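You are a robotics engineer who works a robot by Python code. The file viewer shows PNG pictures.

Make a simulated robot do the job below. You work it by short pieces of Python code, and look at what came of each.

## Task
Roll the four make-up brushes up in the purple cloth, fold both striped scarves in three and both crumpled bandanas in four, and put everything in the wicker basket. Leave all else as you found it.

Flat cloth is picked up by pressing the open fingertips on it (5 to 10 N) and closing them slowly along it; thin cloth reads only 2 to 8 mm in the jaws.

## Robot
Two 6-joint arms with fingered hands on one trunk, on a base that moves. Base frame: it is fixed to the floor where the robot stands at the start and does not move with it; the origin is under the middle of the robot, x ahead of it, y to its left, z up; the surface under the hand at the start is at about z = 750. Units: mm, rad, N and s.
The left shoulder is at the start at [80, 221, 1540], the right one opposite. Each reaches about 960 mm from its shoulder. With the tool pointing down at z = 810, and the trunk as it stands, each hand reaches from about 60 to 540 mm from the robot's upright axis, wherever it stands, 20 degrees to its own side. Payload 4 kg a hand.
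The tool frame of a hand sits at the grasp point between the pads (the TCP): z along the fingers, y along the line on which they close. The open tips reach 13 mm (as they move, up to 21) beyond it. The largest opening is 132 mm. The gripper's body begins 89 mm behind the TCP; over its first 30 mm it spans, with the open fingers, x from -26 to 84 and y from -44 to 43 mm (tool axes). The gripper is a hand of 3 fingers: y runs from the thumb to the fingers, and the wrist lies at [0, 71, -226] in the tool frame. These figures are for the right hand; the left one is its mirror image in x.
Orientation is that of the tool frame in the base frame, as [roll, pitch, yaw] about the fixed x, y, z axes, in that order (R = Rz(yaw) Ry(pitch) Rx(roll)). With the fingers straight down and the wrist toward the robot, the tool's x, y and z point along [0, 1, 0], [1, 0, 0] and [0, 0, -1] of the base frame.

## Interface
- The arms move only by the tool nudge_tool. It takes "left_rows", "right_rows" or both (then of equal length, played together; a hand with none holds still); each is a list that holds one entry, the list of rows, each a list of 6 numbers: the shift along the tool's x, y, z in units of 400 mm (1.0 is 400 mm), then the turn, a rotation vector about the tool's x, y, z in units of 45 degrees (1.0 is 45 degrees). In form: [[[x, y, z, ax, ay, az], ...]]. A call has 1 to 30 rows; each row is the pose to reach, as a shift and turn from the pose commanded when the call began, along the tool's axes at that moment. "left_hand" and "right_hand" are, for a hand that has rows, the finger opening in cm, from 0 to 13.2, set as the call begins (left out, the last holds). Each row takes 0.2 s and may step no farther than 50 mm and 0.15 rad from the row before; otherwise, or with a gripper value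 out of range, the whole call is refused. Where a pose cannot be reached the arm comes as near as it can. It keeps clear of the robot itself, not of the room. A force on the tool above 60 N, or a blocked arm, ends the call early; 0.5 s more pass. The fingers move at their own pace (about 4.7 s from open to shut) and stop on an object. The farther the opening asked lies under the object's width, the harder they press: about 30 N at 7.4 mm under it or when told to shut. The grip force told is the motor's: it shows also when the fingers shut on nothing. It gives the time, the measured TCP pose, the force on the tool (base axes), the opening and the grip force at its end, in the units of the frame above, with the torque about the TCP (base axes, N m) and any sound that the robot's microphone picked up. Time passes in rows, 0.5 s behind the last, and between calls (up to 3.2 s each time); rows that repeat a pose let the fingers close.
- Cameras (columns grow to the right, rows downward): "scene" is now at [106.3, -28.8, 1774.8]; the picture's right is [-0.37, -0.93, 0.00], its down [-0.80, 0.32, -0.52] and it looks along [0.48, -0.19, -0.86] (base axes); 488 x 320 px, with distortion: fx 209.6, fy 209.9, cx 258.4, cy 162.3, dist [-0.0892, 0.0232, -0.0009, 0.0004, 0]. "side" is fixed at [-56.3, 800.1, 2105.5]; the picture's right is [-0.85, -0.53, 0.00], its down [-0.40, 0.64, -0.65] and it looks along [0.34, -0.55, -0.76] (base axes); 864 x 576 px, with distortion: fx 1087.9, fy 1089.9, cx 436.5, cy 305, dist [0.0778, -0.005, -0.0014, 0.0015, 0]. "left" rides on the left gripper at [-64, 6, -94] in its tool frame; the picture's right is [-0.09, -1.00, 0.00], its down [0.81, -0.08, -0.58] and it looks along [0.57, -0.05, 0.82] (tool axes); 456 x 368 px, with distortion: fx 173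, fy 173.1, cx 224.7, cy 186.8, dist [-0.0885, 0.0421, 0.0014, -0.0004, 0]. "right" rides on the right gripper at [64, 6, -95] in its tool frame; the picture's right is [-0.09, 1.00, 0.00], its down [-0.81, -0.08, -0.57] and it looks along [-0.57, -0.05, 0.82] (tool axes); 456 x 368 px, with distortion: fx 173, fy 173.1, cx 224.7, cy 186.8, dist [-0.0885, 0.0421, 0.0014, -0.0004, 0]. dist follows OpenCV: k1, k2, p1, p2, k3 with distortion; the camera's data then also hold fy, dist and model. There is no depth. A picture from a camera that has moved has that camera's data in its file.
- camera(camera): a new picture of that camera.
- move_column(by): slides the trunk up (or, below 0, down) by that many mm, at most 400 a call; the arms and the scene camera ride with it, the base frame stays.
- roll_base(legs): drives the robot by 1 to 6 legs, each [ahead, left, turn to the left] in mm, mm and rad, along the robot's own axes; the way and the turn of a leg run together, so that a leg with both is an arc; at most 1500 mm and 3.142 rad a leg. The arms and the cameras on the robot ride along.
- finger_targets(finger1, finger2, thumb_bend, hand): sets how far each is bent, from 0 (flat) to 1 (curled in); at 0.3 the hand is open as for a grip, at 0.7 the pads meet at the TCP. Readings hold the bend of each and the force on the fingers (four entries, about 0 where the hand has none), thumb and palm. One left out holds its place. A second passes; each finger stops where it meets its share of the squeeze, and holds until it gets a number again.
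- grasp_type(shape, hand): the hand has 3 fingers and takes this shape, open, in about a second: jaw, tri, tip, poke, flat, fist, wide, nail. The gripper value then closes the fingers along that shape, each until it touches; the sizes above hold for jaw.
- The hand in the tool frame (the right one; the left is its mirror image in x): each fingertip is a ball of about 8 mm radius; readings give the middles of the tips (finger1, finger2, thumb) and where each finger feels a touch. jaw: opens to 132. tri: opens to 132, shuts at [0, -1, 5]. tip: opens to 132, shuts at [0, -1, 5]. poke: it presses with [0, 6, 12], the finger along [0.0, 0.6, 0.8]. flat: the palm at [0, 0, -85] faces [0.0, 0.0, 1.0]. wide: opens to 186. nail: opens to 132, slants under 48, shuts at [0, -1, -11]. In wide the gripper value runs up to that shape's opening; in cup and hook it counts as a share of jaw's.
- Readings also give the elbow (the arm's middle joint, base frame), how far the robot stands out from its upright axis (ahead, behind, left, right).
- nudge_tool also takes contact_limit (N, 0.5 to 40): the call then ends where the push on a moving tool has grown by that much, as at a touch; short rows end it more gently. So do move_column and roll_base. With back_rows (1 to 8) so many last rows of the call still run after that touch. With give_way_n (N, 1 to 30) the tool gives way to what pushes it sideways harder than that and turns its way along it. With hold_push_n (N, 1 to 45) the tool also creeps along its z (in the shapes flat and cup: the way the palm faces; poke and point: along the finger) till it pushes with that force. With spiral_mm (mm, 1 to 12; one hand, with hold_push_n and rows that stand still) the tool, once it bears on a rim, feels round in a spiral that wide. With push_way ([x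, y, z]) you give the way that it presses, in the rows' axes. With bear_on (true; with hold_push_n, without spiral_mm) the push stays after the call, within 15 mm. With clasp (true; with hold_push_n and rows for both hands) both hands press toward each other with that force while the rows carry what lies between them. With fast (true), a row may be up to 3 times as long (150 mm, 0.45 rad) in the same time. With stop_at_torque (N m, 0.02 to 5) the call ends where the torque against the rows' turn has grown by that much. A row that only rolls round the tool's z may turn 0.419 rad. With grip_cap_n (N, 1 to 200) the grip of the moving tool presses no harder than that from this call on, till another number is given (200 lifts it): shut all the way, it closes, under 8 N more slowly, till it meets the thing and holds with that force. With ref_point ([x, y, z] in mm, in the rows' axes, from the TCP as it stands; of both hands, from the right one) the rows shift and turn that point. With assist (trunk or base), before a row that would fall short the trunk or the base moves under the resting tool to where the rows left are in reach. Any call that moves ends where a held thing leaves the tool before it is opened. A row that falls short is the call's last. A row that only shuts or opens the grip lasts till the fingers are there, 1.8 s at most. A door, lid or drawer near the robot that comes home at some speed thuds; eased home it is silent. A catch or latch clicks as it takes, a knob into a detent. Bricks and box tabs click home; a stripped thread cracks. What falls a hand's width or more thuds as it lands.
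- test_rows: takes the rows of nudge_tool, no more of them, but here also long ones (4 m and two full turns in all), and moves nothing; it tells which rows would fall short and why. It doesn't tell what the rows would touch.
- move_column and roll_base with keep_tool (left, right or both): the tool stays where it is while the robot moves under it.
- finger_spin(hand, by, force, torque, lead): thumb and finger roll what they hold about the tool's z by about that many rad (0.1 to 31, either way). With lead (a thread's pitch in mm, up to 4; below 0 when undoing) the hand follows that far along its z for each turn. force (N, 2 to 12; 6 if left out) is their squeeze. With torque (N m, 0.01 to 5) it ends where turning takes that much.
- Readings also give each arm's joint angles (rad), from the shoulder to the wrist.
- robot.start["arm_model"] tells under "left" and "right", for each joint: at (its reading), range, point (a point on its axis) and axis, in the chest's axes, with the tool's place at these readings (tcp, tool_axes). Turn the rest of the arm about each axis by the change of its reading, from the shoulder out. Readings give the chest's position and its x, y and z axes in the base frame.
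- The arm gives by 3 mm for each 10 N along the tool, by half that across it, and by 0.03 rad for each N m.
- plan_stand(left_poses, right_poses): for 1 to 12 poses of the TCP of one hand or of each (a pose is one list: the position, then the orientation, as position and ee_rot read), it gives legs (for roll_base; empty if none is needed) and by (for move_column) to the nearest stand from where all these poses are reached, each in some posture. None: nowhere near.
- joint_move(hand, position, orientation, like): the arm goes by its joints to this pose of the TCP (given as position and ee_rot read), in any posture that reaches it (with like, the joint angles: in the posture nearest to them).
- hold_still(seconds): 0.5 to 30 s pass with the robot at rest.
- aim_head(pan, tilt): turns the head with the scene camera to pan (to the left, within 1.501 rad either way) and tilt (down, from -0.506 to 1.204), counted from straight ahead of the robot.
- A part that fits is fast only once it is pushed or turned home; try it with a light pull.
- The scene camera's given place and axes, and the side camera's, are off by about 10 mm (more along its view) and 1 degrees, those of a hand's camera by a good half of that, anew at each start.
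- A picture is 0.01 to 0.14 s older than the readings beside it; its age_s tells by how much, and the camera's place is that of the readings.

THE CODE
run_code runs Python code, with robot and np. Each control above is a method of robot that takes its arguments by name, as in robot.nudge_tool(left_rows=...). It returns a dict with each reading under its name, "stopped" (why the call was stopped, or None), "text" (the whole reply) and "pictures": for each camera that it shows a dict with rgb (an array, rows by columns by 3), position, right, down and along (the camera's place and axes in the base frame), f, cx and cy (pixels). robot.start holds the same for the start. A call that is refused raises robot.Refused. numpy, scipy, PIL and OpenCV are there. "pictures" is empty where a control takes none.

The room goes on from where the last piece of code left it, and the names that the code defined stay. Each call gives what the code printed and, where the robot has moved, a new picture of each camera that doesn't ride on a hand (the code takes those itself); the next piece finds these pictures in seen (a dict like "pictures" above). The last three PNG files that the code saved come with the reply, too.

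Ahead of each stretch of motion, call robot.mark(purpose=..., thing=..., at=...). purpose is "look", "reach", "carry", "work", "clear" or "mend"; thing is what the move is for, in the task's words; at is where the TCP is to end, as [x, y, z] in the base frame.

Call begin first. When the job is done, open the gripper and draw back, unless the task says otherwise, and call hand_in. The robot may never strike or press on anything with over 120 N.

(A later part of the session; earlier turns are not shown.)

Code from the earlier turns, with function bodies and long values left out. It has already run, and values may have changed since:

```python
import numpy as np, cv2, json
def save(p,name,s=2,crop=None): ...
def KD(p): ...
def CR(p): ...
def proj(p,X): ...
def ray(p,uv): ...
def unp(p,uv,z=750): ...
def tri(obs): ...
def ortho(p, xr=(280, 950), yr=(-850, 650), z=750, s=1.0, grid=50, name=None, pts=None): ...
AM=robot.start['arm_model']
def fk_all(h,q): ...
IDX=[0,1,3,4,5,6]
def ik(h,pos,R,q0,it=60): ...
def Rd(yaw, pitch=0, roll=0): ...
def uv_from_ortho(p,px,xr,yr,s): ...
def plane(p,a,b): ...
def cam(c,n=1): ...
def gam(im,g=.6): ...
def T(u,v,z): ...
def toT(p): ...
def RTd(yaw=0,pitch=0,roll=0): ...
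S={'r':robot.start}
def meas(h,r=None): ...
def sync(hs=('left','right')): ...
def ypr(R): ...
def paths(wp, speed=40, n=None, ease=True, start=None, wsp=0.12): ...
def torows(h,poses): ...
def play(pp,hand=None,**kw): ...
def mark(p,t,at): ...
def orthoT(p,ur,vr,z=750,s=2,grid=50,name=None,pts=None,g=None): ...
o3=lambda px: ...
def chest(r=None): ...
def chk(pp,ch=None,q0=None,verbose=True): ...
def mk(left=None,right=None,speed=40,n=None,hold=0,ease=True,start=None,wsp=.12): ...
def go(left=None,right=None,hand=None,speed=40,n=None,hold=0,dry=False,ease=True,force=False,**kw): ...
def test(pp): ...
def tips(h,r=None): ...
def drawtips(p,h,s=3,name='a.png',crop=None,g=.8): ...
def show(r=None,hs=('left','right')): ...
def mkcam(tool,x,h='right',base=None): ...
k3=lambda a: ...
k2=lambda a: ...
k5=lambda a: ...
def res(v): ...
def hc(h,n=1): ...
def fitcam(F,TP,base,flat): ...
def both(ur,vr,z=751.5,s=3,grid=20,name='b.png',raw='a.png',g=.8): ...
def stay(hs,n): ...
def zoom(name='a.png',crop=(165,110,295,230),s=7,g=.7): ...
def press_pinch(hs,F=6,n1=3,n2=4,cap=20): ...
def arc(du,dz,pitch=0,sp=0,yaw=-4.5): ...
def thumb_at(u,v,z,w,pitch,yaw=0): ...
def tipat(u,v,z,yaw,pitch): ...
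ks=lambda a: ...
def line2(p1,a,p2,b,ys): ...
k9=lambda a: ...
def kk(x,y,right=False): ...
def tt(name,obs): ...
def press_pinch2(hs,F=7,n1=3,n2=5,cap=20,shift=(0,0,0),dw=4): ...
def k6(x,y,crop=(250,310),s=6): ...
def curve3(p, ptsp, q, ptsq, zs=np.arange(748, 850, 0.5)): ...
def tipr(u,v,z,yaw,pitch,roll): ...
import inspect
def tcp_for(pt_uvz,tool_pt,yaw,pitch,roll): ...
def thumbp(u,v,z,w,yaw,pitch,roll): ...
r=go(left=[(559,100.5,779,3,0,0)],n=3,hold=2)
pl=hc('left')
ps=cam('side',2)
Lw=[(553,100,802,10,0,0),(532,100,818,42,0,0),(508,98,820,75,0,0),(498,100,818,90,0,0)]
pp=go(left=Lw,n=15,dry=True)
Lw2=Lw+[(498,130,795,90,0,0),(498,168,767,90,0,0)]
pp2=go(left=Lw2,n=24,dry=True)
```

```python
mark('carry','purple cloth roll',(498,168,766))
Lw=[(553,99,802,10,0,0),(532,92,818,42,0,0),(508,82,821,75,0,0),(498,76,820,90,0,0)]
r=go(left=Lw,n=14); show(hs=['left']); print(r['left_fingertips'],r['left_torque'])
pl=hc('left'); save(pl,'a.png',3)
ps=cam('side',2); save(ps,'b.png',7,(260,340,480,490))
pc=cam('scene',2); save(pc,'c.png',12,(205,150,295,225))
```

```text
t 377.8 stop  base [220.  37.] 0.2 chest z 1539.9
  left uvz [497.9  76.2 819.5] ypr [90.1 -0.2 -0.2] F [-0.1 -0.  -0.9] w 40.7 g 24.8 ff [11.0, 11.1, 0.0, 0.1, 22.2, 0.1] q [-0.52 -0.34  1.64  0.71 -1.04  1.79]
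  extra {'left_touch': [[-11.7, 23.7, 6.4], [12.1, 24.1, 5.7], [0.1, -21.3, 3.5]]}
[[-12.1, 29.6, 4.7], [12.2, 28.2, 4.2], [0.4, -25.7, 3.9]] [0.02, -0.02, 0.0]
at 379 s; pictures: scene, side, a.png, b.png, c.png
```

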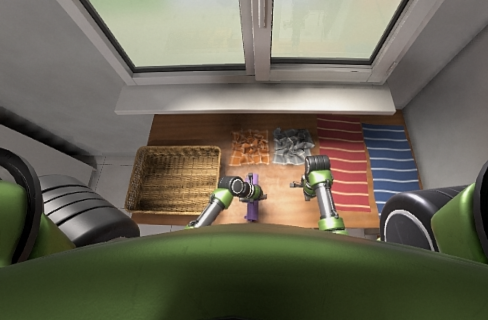

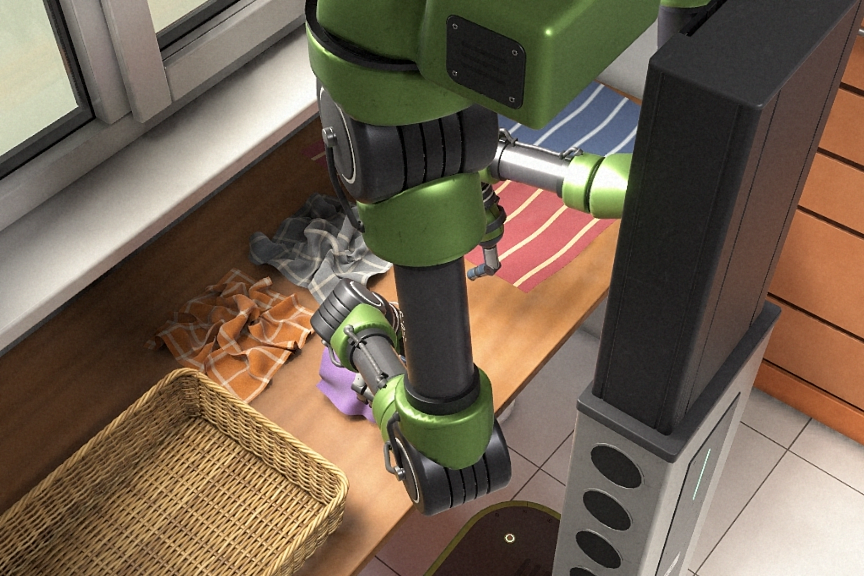

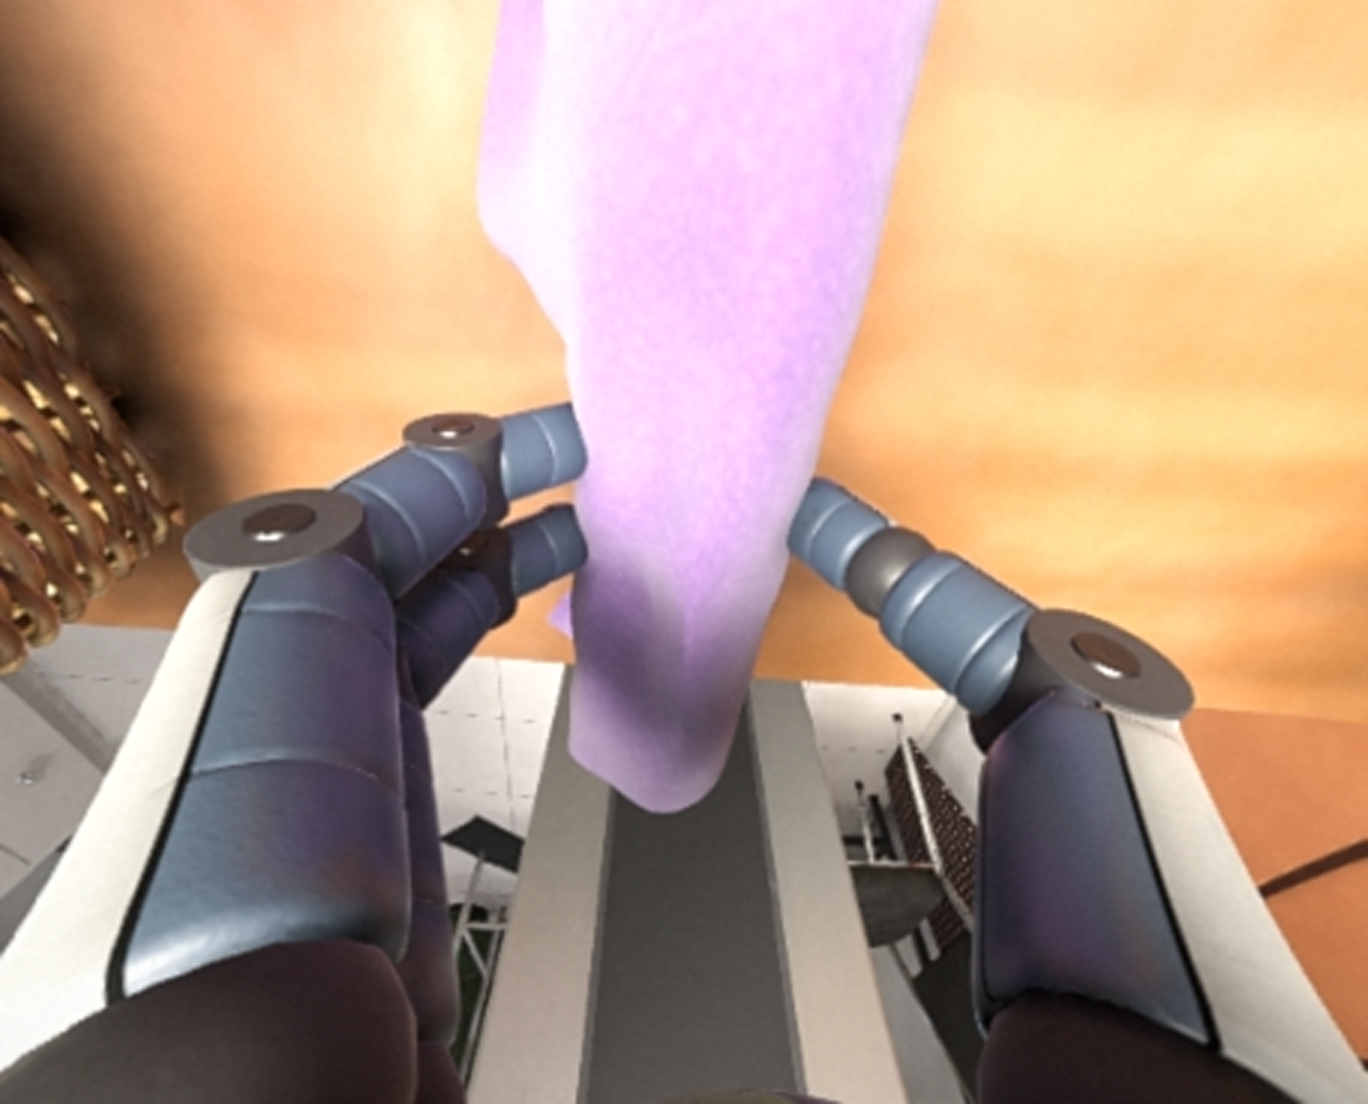

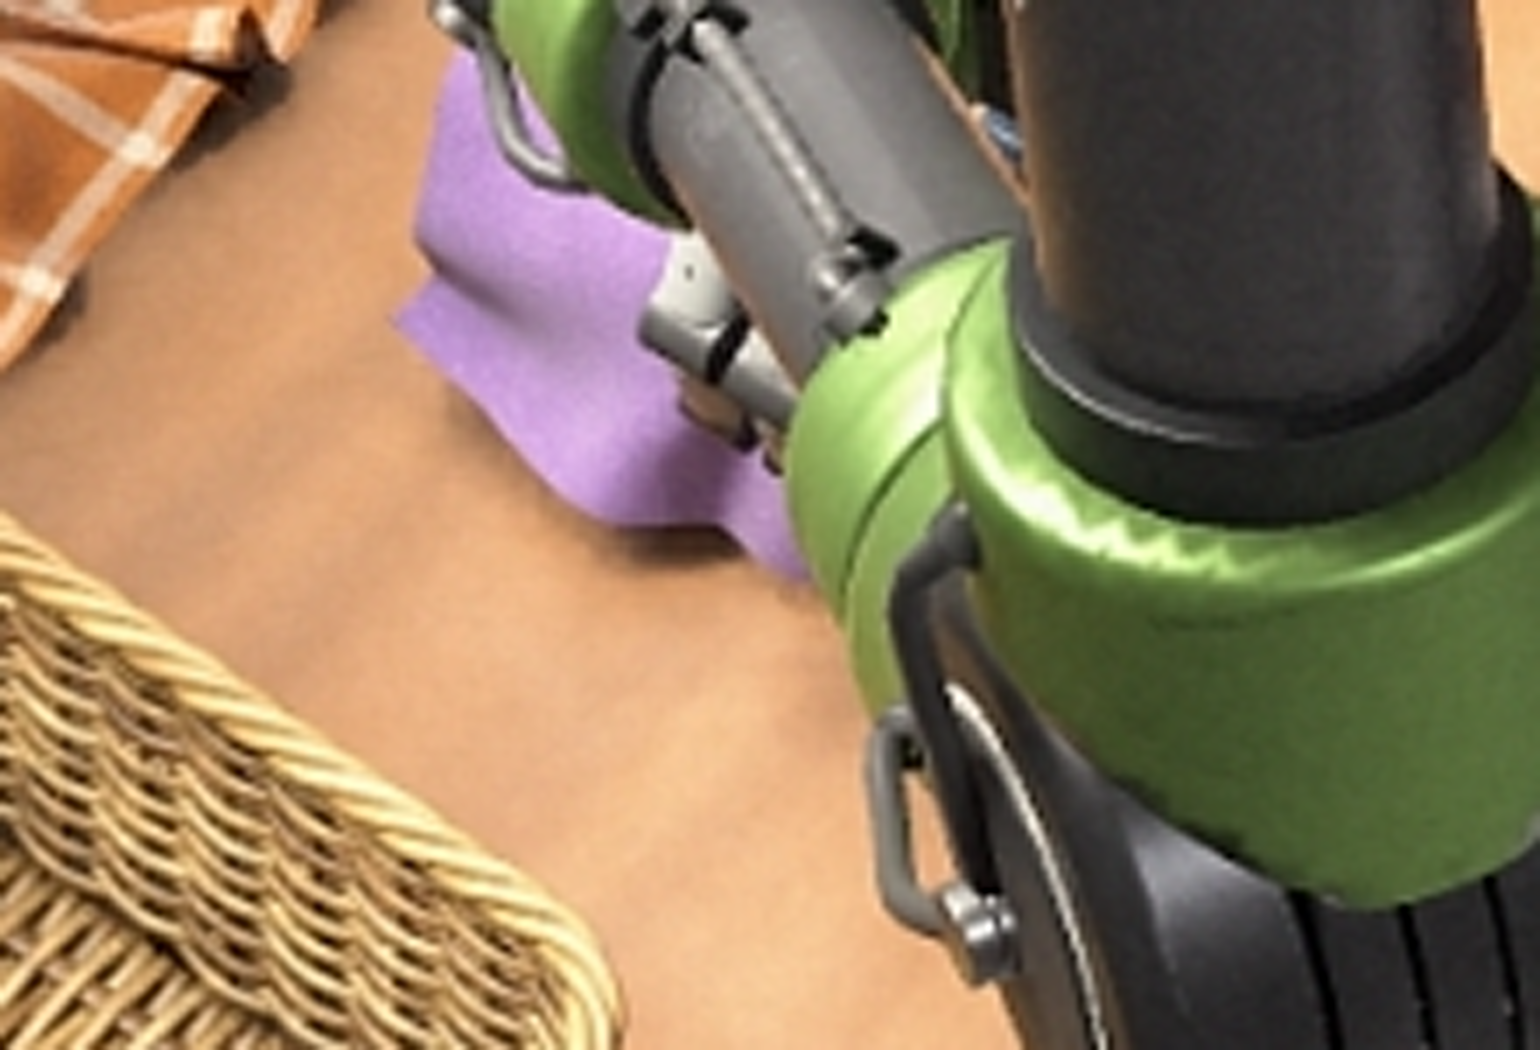

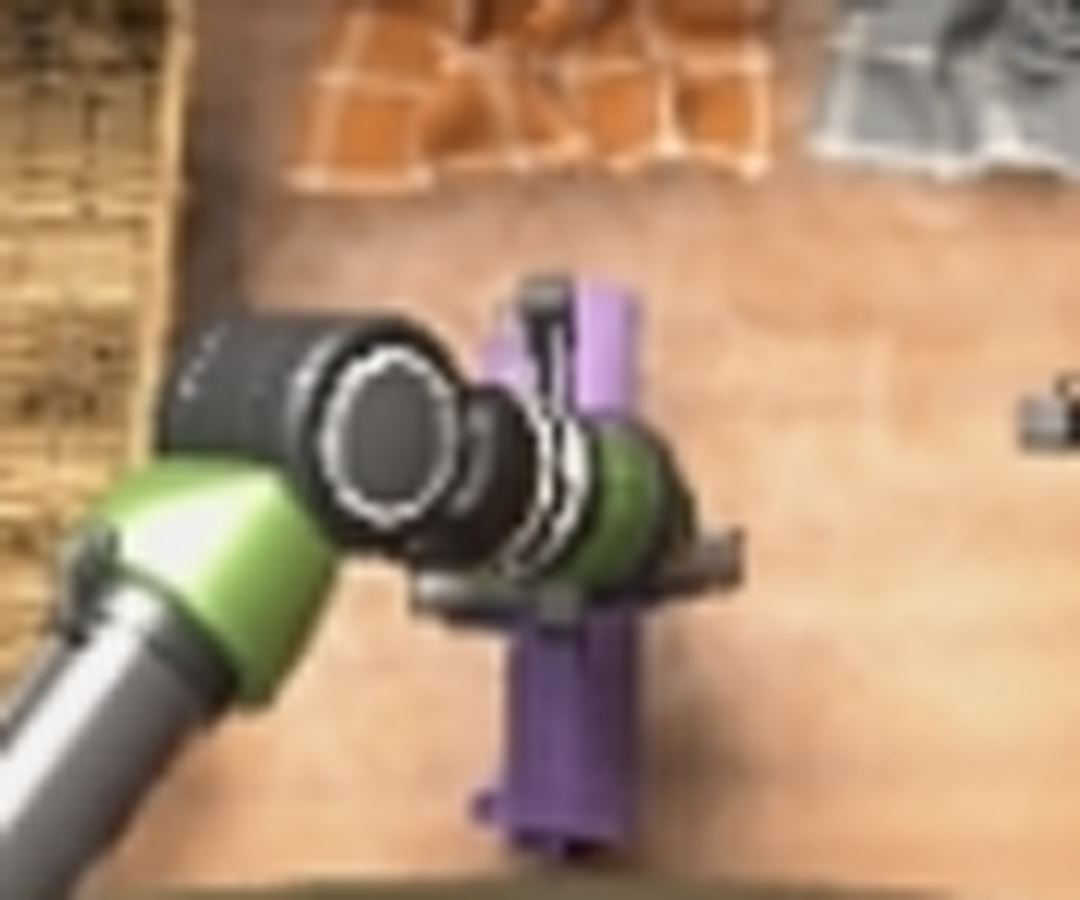

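```python
Lw=[(498,92,810,90,-9,0),(498,118,795,90,-12,0),(498,146,779,90,-6,0),(498,168,769,90,0,0)]
r=go(left=Lw,n=11); show(hs=['left']); print(r['left_fingertips'],r['left_torque'])
pl=hc('left'); save(pl,'a.png',3)
ps=cam('side',2); save(ps,'b.png',7,(240,340,460,490))
pc=cam('scene',2); save(pc,'c.png',12,(195,150,285,225))
```

```text
t 381.9 stop  base [220.  37.] 0.2 chest z 1540.0
  left uvz [497.2 168.6 769. ] ypr [90.1 -0.3  0.1] F [-0.7 -1.3 -1. ] w 40.7 g 25.0 ff [11.2, 11.0, 0.1, 0.0, 22.4, 0.1] q [-0.11 -0.35  1.48  0.76 -1.18  1.35]
  extra {'left_touch': [[-11.8, 23.5, 5.4], [12.2, 22.9, 6.3], [-0.2, -21.1, 4.0]]}
[[-12.1, 29.6, 4.7], [12.2, 28.2, 4.2], [0.4, -25.7, 3.9]] [0.17, -0.16, 0.01]
at 384 s; pictures: scene, side, a.png, b.png, c.png
```

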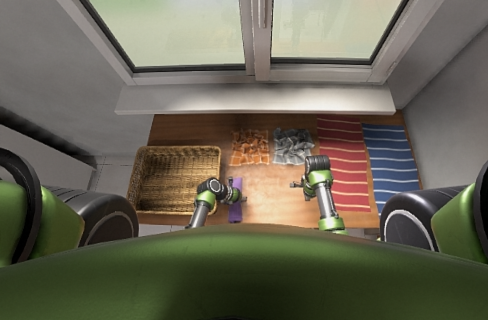

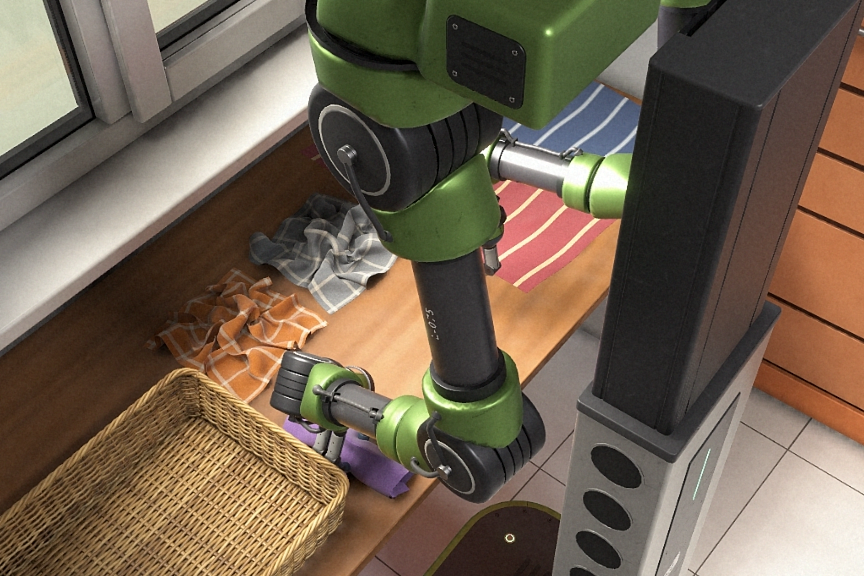

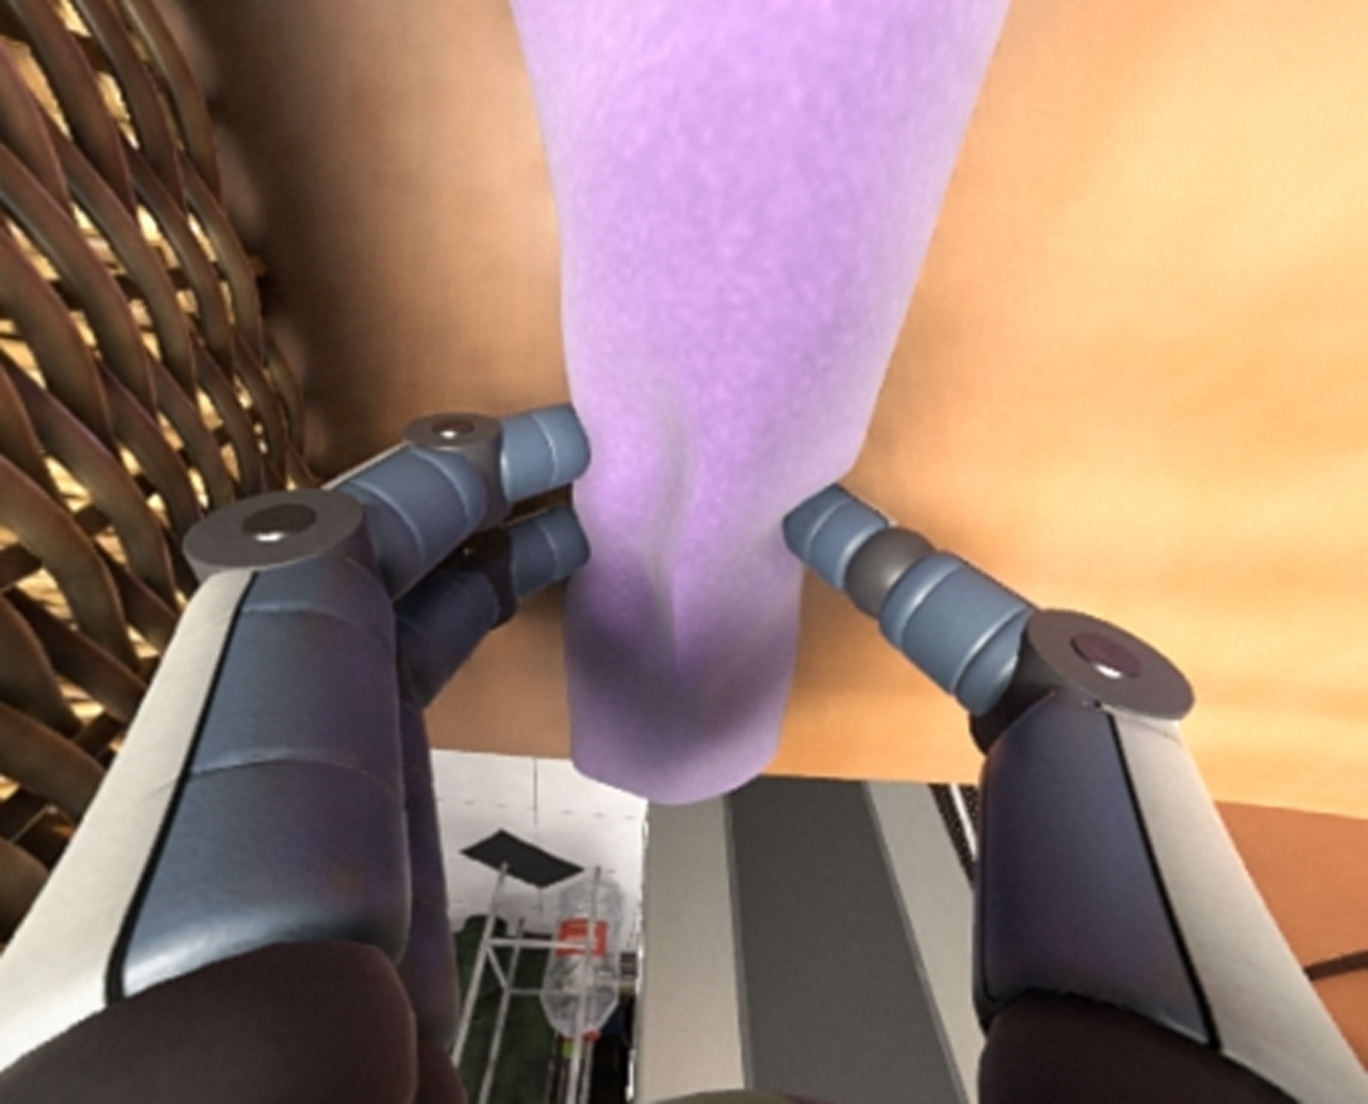

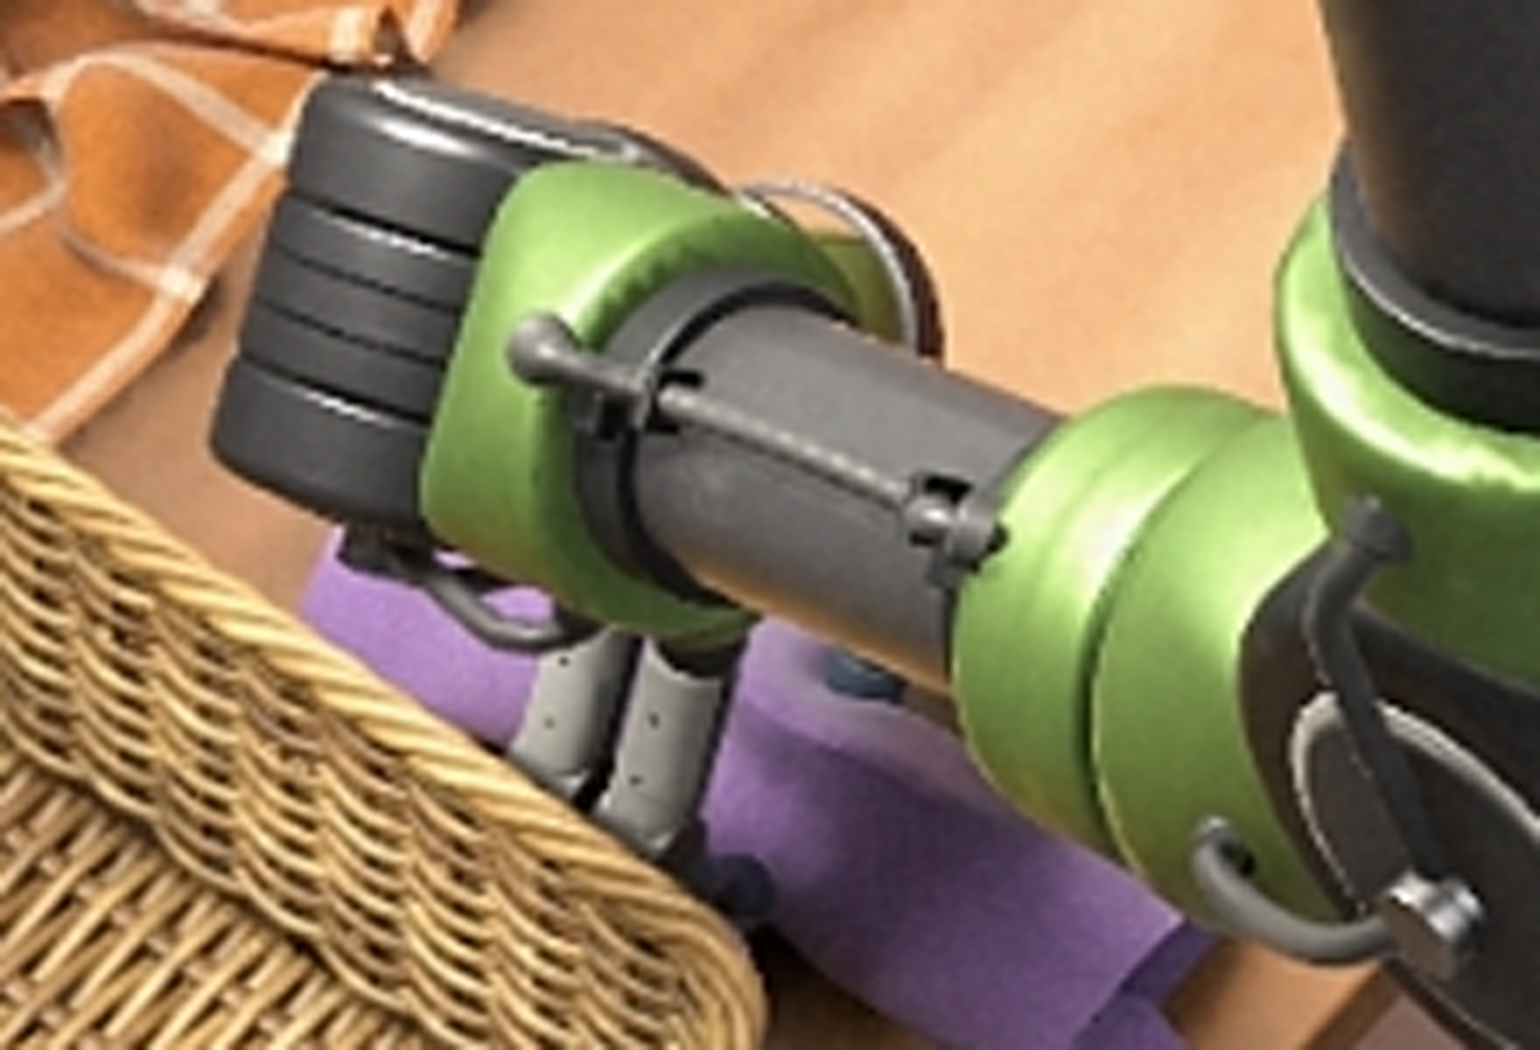

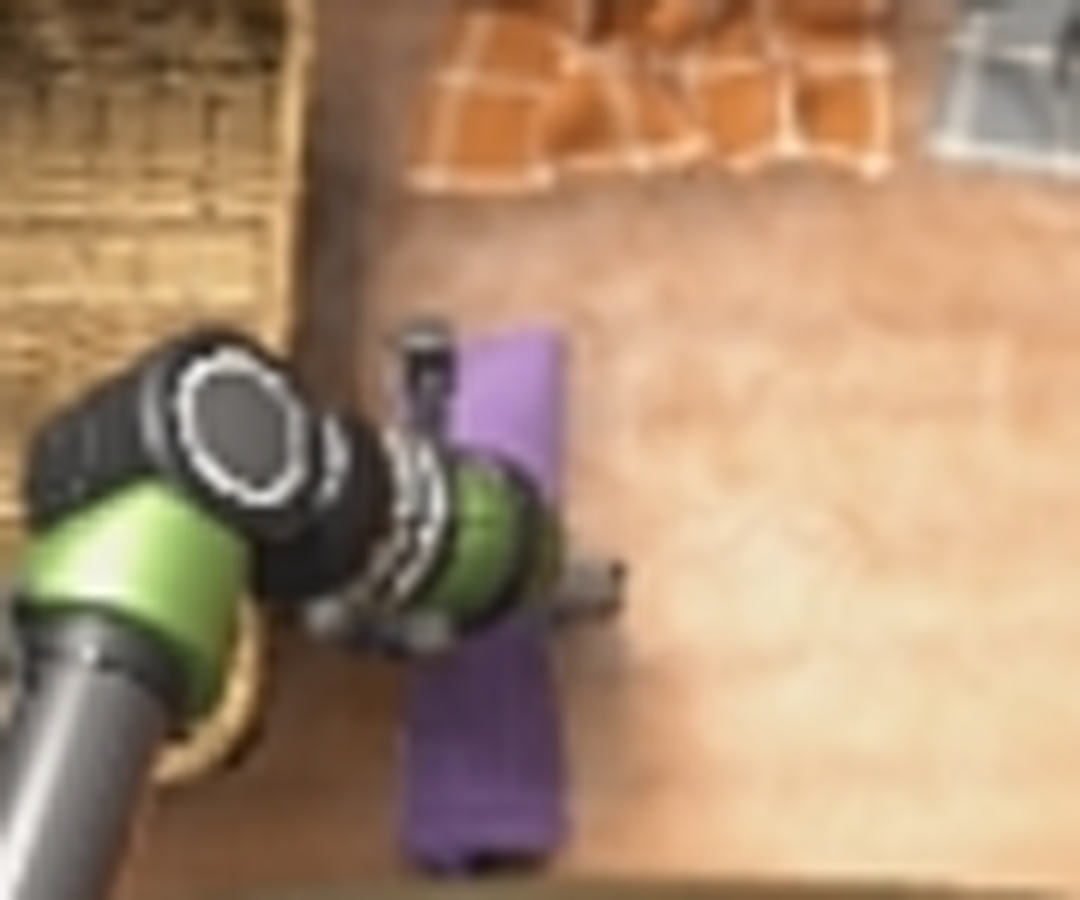

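```python
r=go(left=[(498,168.5,765.3,90,0,0)],n=2); show(hs=['left'])
mark('clear','purple cloth roll',(500,160,815))
pp=go(left=[(498,166,765.5,90,0,0)],n=3,dry=True); pp1=go(left=[(498,166,765.5,90,0,0)],n=1,dry=True)
r=play(pp,hand={'left':56}); show(hs=['left'])
r=go(left=[(498,165,790,90,0,0),(500,160,818,88,0,0)],n=4); show(hs=['left'])
pl=hc('left'); save(pl,'a.png',3)
ps=cam('side',2); save(ps,'b.png',7,(240,370,460,520))
pc=cam('scene',2); save(pc,'c.png',3)
```

```text
t 387.7 stop  base [220.  37.] 0.2 chest z 1540.0
  left uvz [497.9 168.5 766.7] ypr [90.1 -0.3  0.2] F [-0.5 -0.1  2.8] w 40.7 g 25.0 ff [11.7, 11.7, 0.1, 0.0, 23.7, 0.0] q [-0.11 -0.35  1.47  0.76 -1.17  1.35]
  extra {'left_touch': [[-11.1, 23.7, 4.9], [11.4, 23.9, 6.1], [0.2, -20.9, 3.9]]}
 chk left 3 rows; bad [] margin(rad,joint,row) (0.82, 2.0, 2.0) maxdq 0.01
 chk left 1 rows; bad [] margin(rad,joint,row) (0.82, 2.0, 0.0) maxdq 0
t 389.6 stop  base [220.  37.] 0.2 chest z 1540.0
  left uvz [497.4 166.4 765.2] ypr [90.1 -0.3  0.2] F [-0.4 -0.1  0.6] w 56.7 g 0.0 ff [0.0, 0.1, 0.0, 0.0, 0.0, 0.0] q [-0.12 -0.34  1.47  0.77 -1.16  1.36]
t 391.8 stop  base [220.  37.] 0.2 chest z 1540.0
  left uvz [499.9 159.8 817.2] ypr [88.1 -0.3  0.2] F [-0.3 -0.4 -0.3] w 56.7 g 0.0 ff [0.0, 0.0, 0.1, 0.0, 0.0, 0.0] q [-0.15 -0.4   1.67  0.73 -1.28  1.46]
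at 392 s; pictures: scene, side, a.png, b.png, c.png
```

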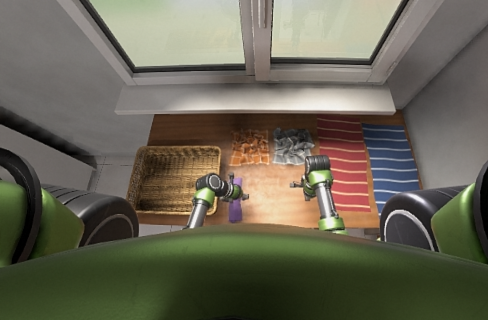

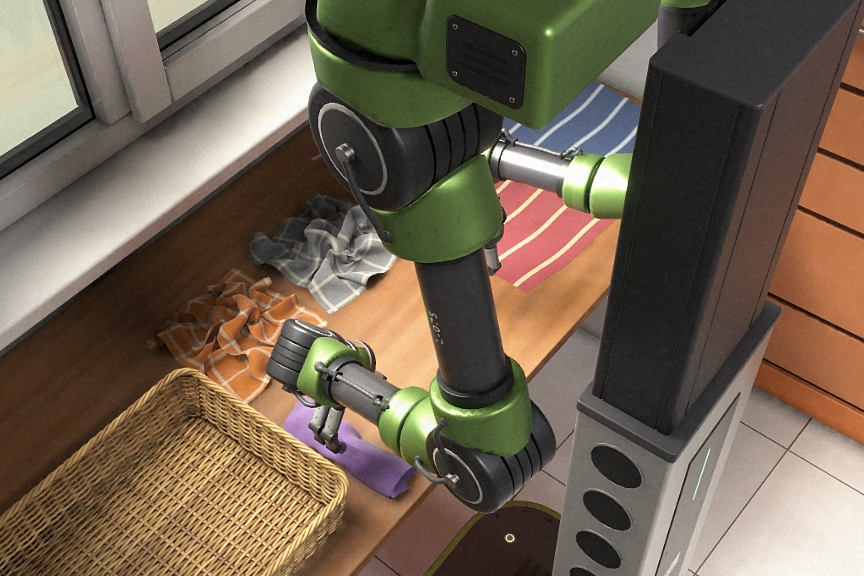

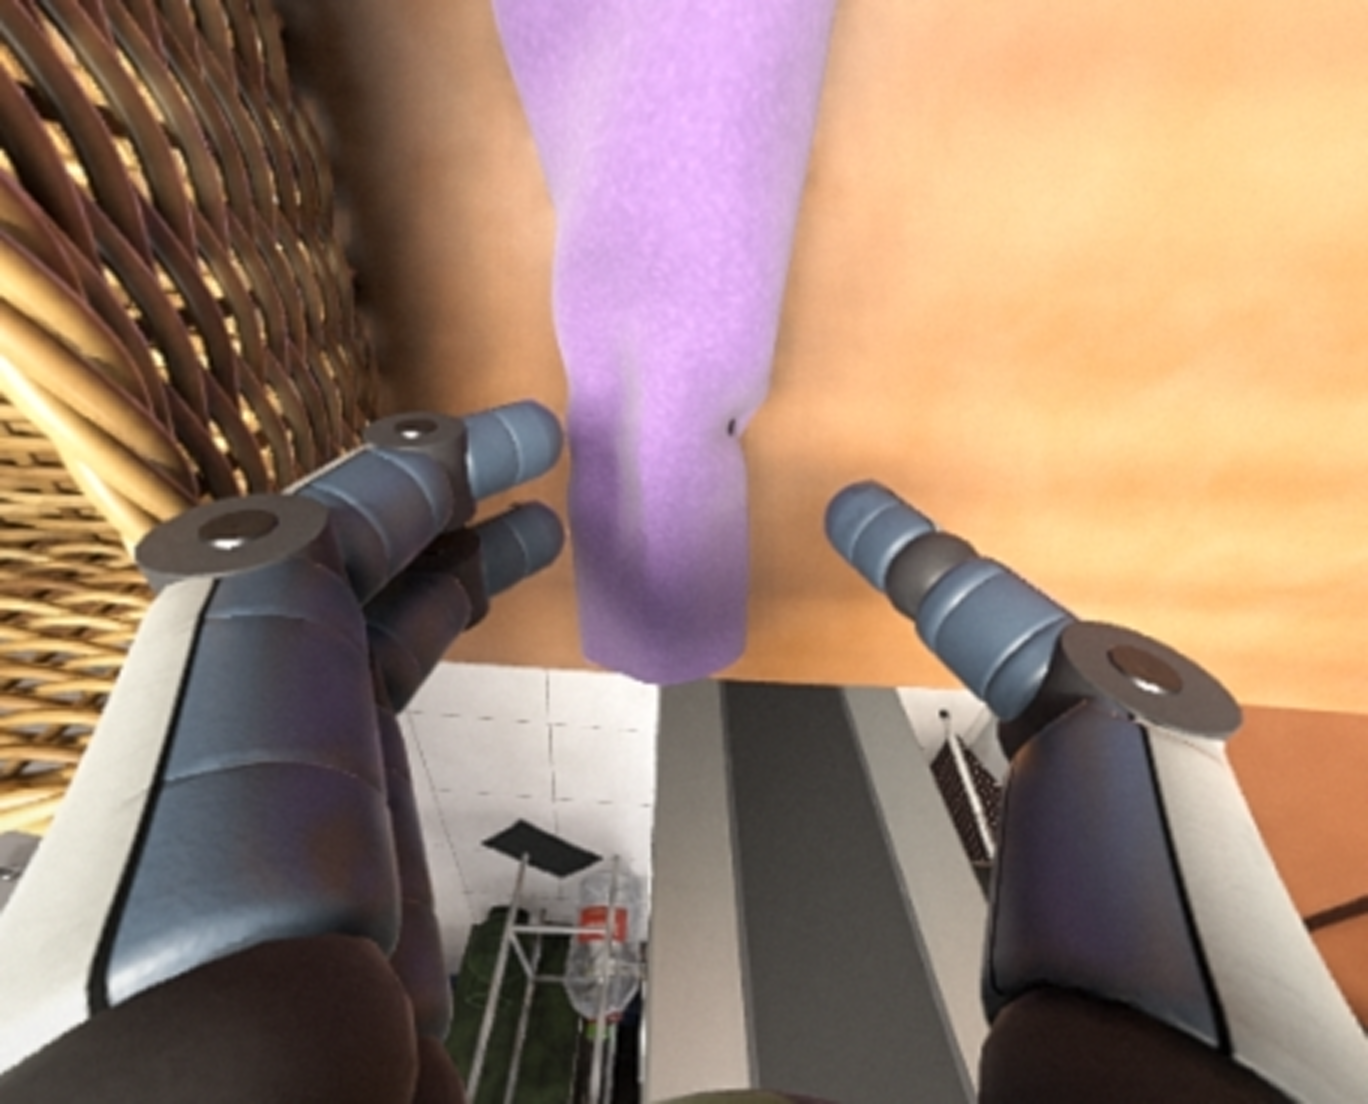

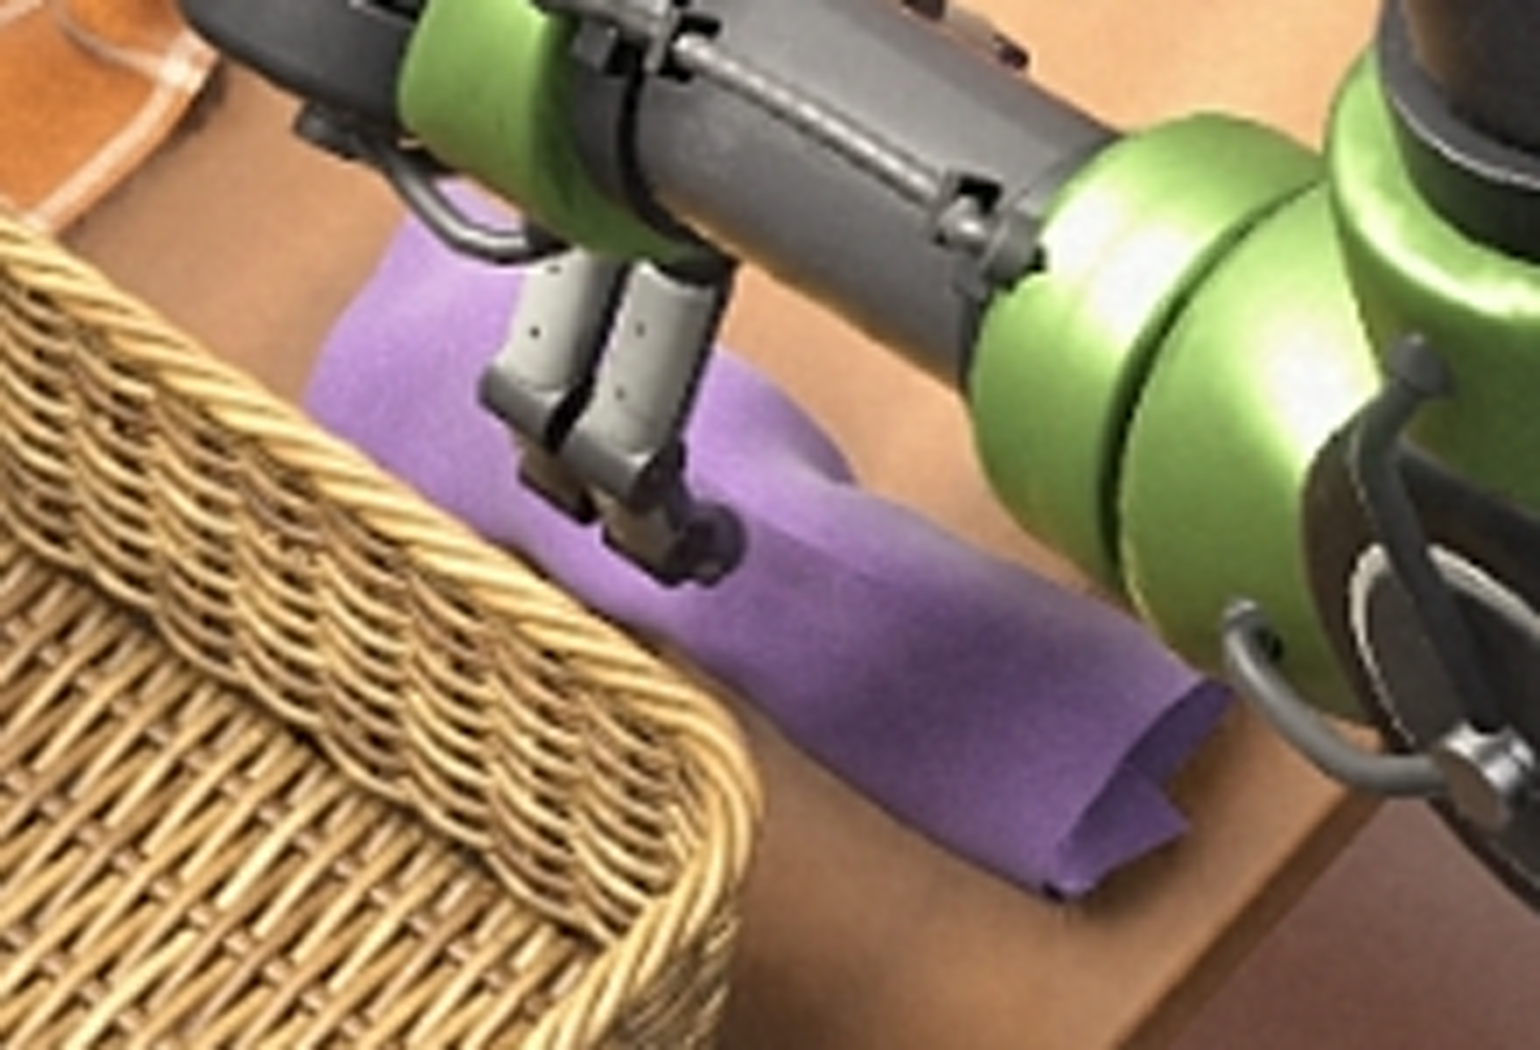

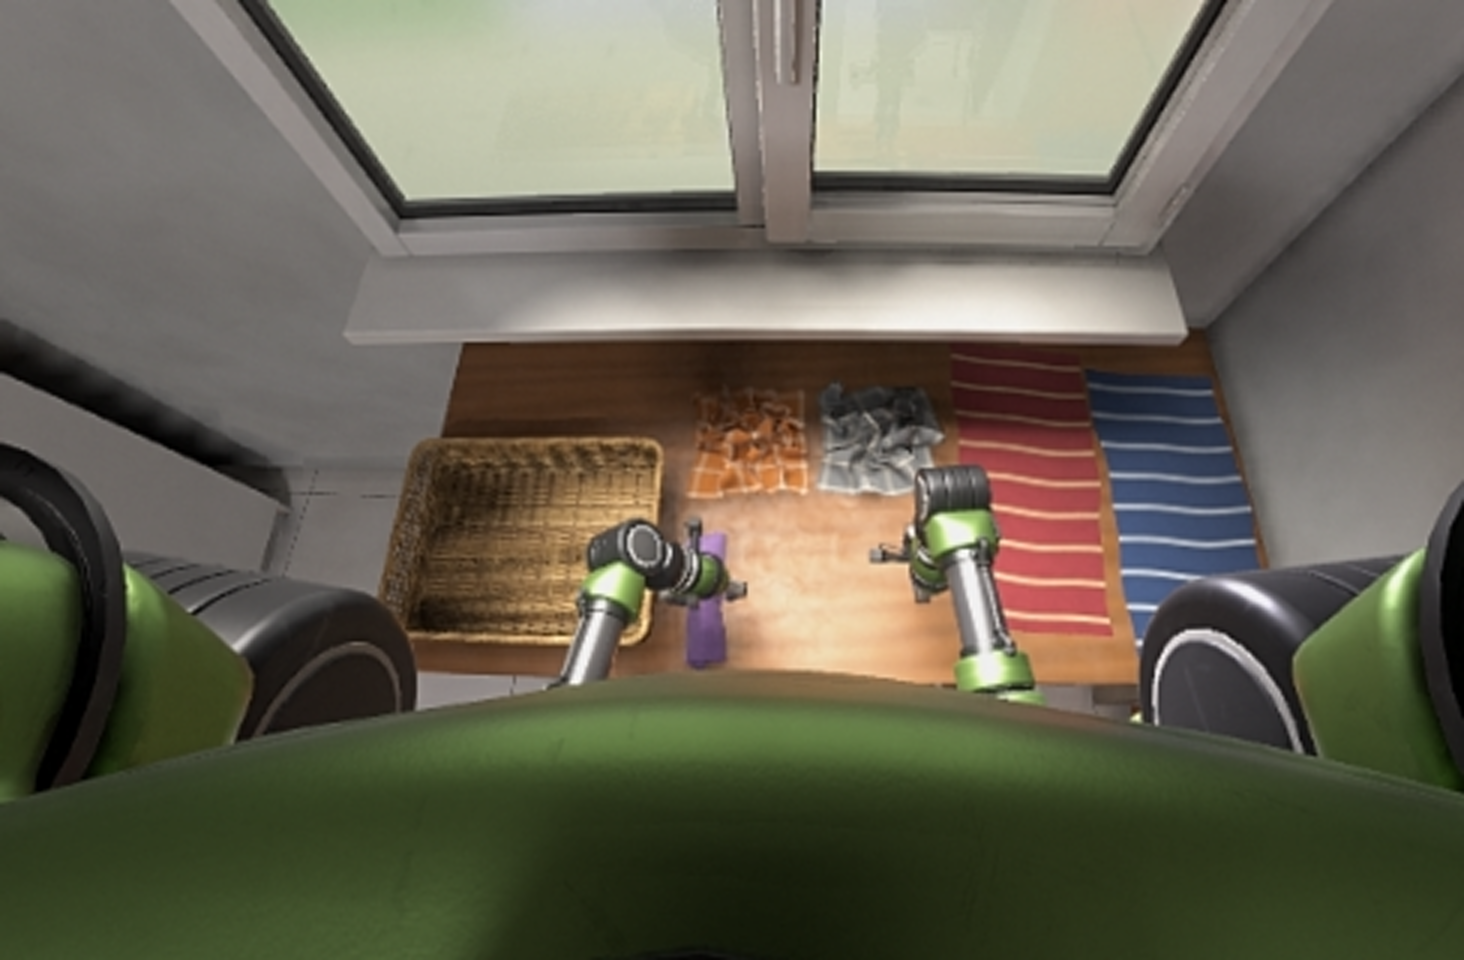

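```python
print(pp['left'][0])
def pose_of(w):
    return (np.array(T(w[0],w[1],w[2])),RTd(w[3],w[4],w[5]))
def baseuv():
    r=S['r']; k=[x for x in r if x.startswith('robot x')][0]; x,y,h=r[k]; return np.array(toT([x,y,0])[:2]),np.degrees(h)+5.54
print(baseuv())
def testrel(Lw,Rw,B,dz=0):
    b,_=baseuv(); d=b-np.array(B)
    pp={}
    for h,W in (('left',Lw),('right',Rw)):
        if W: pp[h]=[pose_of((w[0]+d[0],w[1]+d[1],w[2]-dz)+tuple(w[3:])) for w in W]
    return test(pp)
# stage 1 red, base (45,-450)
B=(45,-450)
Lw=[(500,-268,820,0,8,0),(480,-268,766,-7,-2,0),(440,-270,800,-4,3,0),(330,-280,820,0,8,0),(225,-285,825,0,10,0),(290,-285,890,0,20,0),(400,-285,900,0,25,0),(550,-285,775,0,20,0)]
Rw=[(500,-470,820,0,8,0),(455,-474,766,-7,-2,0),(425,-478,800,-4,3,0),(330,-490,820,0,8,0),(225,-495,825,0,10,0),(290,-495,890,0,20,0),(400,-495,900,0,25,0),(550,-495,775,0,20,0)]
testrel(Lw,Rw,B)
Lw=[(450,-555,820,0,8,0),(420,-555,766,0,-2,0),(380,-555,800,0,3,0),(300,-555,820,0,8,0),(225,-555,825,0,10,0),(290,-555,890,0,20,0),(400,-555,900,0,25,0),(550,-555,775,0,20,0)]
Rw=[(450,-760,820,0,8,-8),(410,-760,766,0,-2,-8),(380,-760,800,0,3,-8),(300,-760,820,0,8,-8),(225,-760,825,0,10,-8),(290,-760,890,0,20,-8),(400,-760,900,0,25,-8),(550,-760,775,0,20,-8)]
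testrel(Lw,Rw,B)
```

```text
(array([511.87996046, 119.00677575, 765.35055019]), array([[-0.99532904,  0.09654065,  0.        ],
       [ 0.09654065,  0.99532904,  0.        ],
       [ 0.        ,  0.        , -1.        ]]))
(array([219.85514504,  36.99777291]), np.float64(0.15419672577026144))
test 8 rows: ['every row is in reach']
test 8 rows: ['left hand would fall short: row 2, 8 (row 2: the arm is stretched; short by 26.0 mm and 0.07 rad; the last pose is in reach with the trunk moved by -150.0 mm; with assist the robot looks for a place from which the rows are in reach)', "right hand would fall short: row 5, 6, 7 (row 5: the arm would meet the robot's body; short by 59.0 mm and 0.035 rad; another posture of the arm reaches the last pose; with assist the robot looks for a place from which the rows are in reach)"]
at 392 s; pictures: scene, side
```

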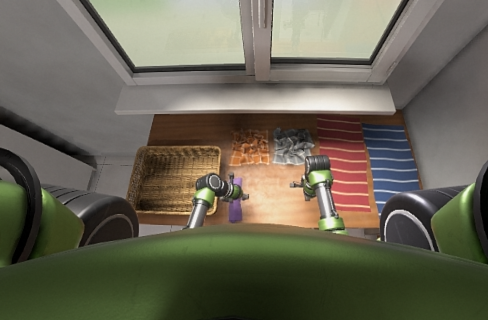

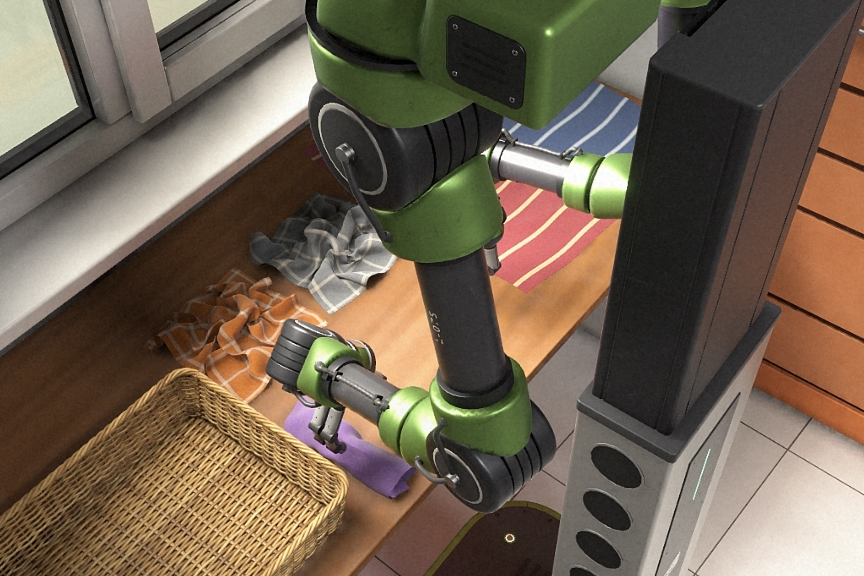

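```python
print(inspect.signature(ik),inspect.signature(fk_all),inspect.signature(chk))
import dis
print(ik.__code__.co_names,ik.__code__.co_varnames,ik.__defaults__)
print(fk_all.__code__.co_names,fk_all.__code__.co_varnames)
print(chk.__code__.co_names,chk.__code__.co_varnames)
for j in AM['left']['joints'] if 'joints' in AM['left'] else AM['left']: print(j)
```

```text
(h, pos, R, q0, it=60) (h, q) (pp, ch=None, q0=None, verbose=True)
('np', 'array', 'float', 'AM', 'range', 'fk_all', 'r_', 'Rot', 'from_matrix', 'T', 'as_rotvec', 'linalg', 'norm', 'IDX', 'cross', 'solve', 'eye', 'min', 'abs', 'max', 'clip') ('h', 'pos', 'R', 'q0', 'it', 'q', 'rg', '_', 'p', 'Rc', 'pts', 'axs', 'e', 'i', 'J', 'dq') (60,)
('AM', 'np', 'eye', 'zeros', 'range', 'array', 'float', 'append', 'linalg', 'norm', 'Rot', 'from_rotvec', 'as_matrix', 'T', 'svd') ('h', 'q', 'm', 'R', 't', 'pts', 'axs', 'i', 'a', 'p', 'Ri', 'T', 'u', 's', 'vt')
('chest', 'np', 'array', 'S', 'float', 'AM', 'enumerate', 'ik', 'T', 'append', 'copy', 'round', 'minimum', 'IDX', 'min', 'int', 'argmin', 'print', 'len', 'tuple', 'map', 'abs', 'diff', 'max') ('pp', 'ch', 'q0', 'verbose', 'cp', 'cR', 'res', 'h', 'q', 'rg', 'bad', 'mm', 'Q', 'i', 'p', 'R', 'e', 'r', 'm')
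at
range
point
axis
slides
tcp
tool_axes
at 392 s; pictures: none, as the robot has not moved
```

```python
print(np.round(AM['left']['range'],2).tolist()); print(np.round(AM['left']['point'],0).tolist()); print(np.round(AM['left']['axis'],2).tolist()); print(np.round(AM['left']['at'],2))
o=ik('left',np.array([350,110,-775.]),Rd(0,0,0),np.array(S['r']['left_joint angles'])); print(o)
o2=fk_all('left',o[0]); print(np.round(o2[2],0))
```

```text
[[-1.87, 1.87], [-1.15, 2.16], [0.0, 0.0], [0.03, 2.57], [-2.86, 2.86], [-2.01, 2.01], [-3.0, 3.0]]
[[75.0, 222.0, 104.0], [75.0, 221.0, 0.0], [162.0, 220.0, -71.0], [389.0, 215.0, -208.0], [486.0, 213.0, -270.0], [712.0, 208.0, -326.0], [668.0, 208.0, -380.0]]
[[-0.0, 0.0, 1.0], [-0.02, -1.0, 0.0], [0.0, 0.0, 0.0], [-0.02, -1.0, 0.0], [-0.97, 0.02, 0.24], [-0.02, -1.0, 0.01], [0.64, 0.0, 0.77]]
[-0.02  0.88  0.    0.44  0.01 -2.02  0.02]
(array([-0.3128833 ,  0.08168929,  0.        ,  1.04821408,  0.20520272,
       -1.80219256,  0.29021213]), np.float64(0.0022052006954449296), np.float64(2.0199960298552873e-06))
[[  75.  222.  104.]
 [  75.  221.    0.]
 [  84.  219. -112.]
 [ 141.  200. -370.]
 [ 220.  175. -451.]
 [ 421.  110. -549.]
 [ 376.  110. -603.]]
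at 392 s; pictures: none, as the robot has not moved
```

```python
RG=np.array(AM['left']['range'])
def feas(h,x,y,z,yaw,pitch,roll,cz,q0=None,m=0.03):
    q0=np.array([-0.3,0.1,0,1.05,0.2,-1.8,0.3]) if q0 is None else q0
    q,e,r_=ik(h,np.array([x,y,z-cz],float),Rd(yaw,pitch,roll),q0.copy(),it=40)
    rg=np.array(AM[h]['range']); mg=np.minimum(q-rg[:,0],rg[:,1]-q)[IDX].min()
    return (e<0.5 and r_<0.005 and mg>m),q
for cz in (1585,1540,1490,1440,1390,1340):
    s=f'{cz}: '
    for y in (-110,0,110,220,330):
        xs=[x for x in range(60,700,20) if feas('left',x,y,766,0,0,0,cz)[0]]
        s+=f' y{y}:{(xs[0],xs[-1],len(xs)==(xs[-1]-xs[0])//20+1) if xs else None}'
    print(s)
```

```text
1585:  y-110:(60, 240, True) y0:(60, 340, True) y110:(60, 380, True) y220:(60, 400, True) y330:(60, 380, True)
1540:  y-110:(60, 320, True) y0:(60, 400, True) y110:(60, 440, True) y220:(60, 460, True) y330:(60, 460, True)
1490:  y-110:(60, 400, True) y0:(60, 460, True) y110:(60, 500, False) y220:(60, 520, False) y330:(60, 500, False)
1440:  y-110:(60, 460, True) y0:(60, 520, False) y110:(60, 540, False) y220:(60, 560, False) y330:(60, 540, False)
1390:  y-110:(60, 500, False) y0:(60, 560, False) y110:(60, 580, False) y220:(600, 600, True) y330:(60, 580, False)
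1340:  y-110:(60, 540, False) y0:(60, 100, True) y110:(60, 80, True) y220:None y330:(60, 80, True)
at 392 s; pictures: none, as the robot has not moved
```

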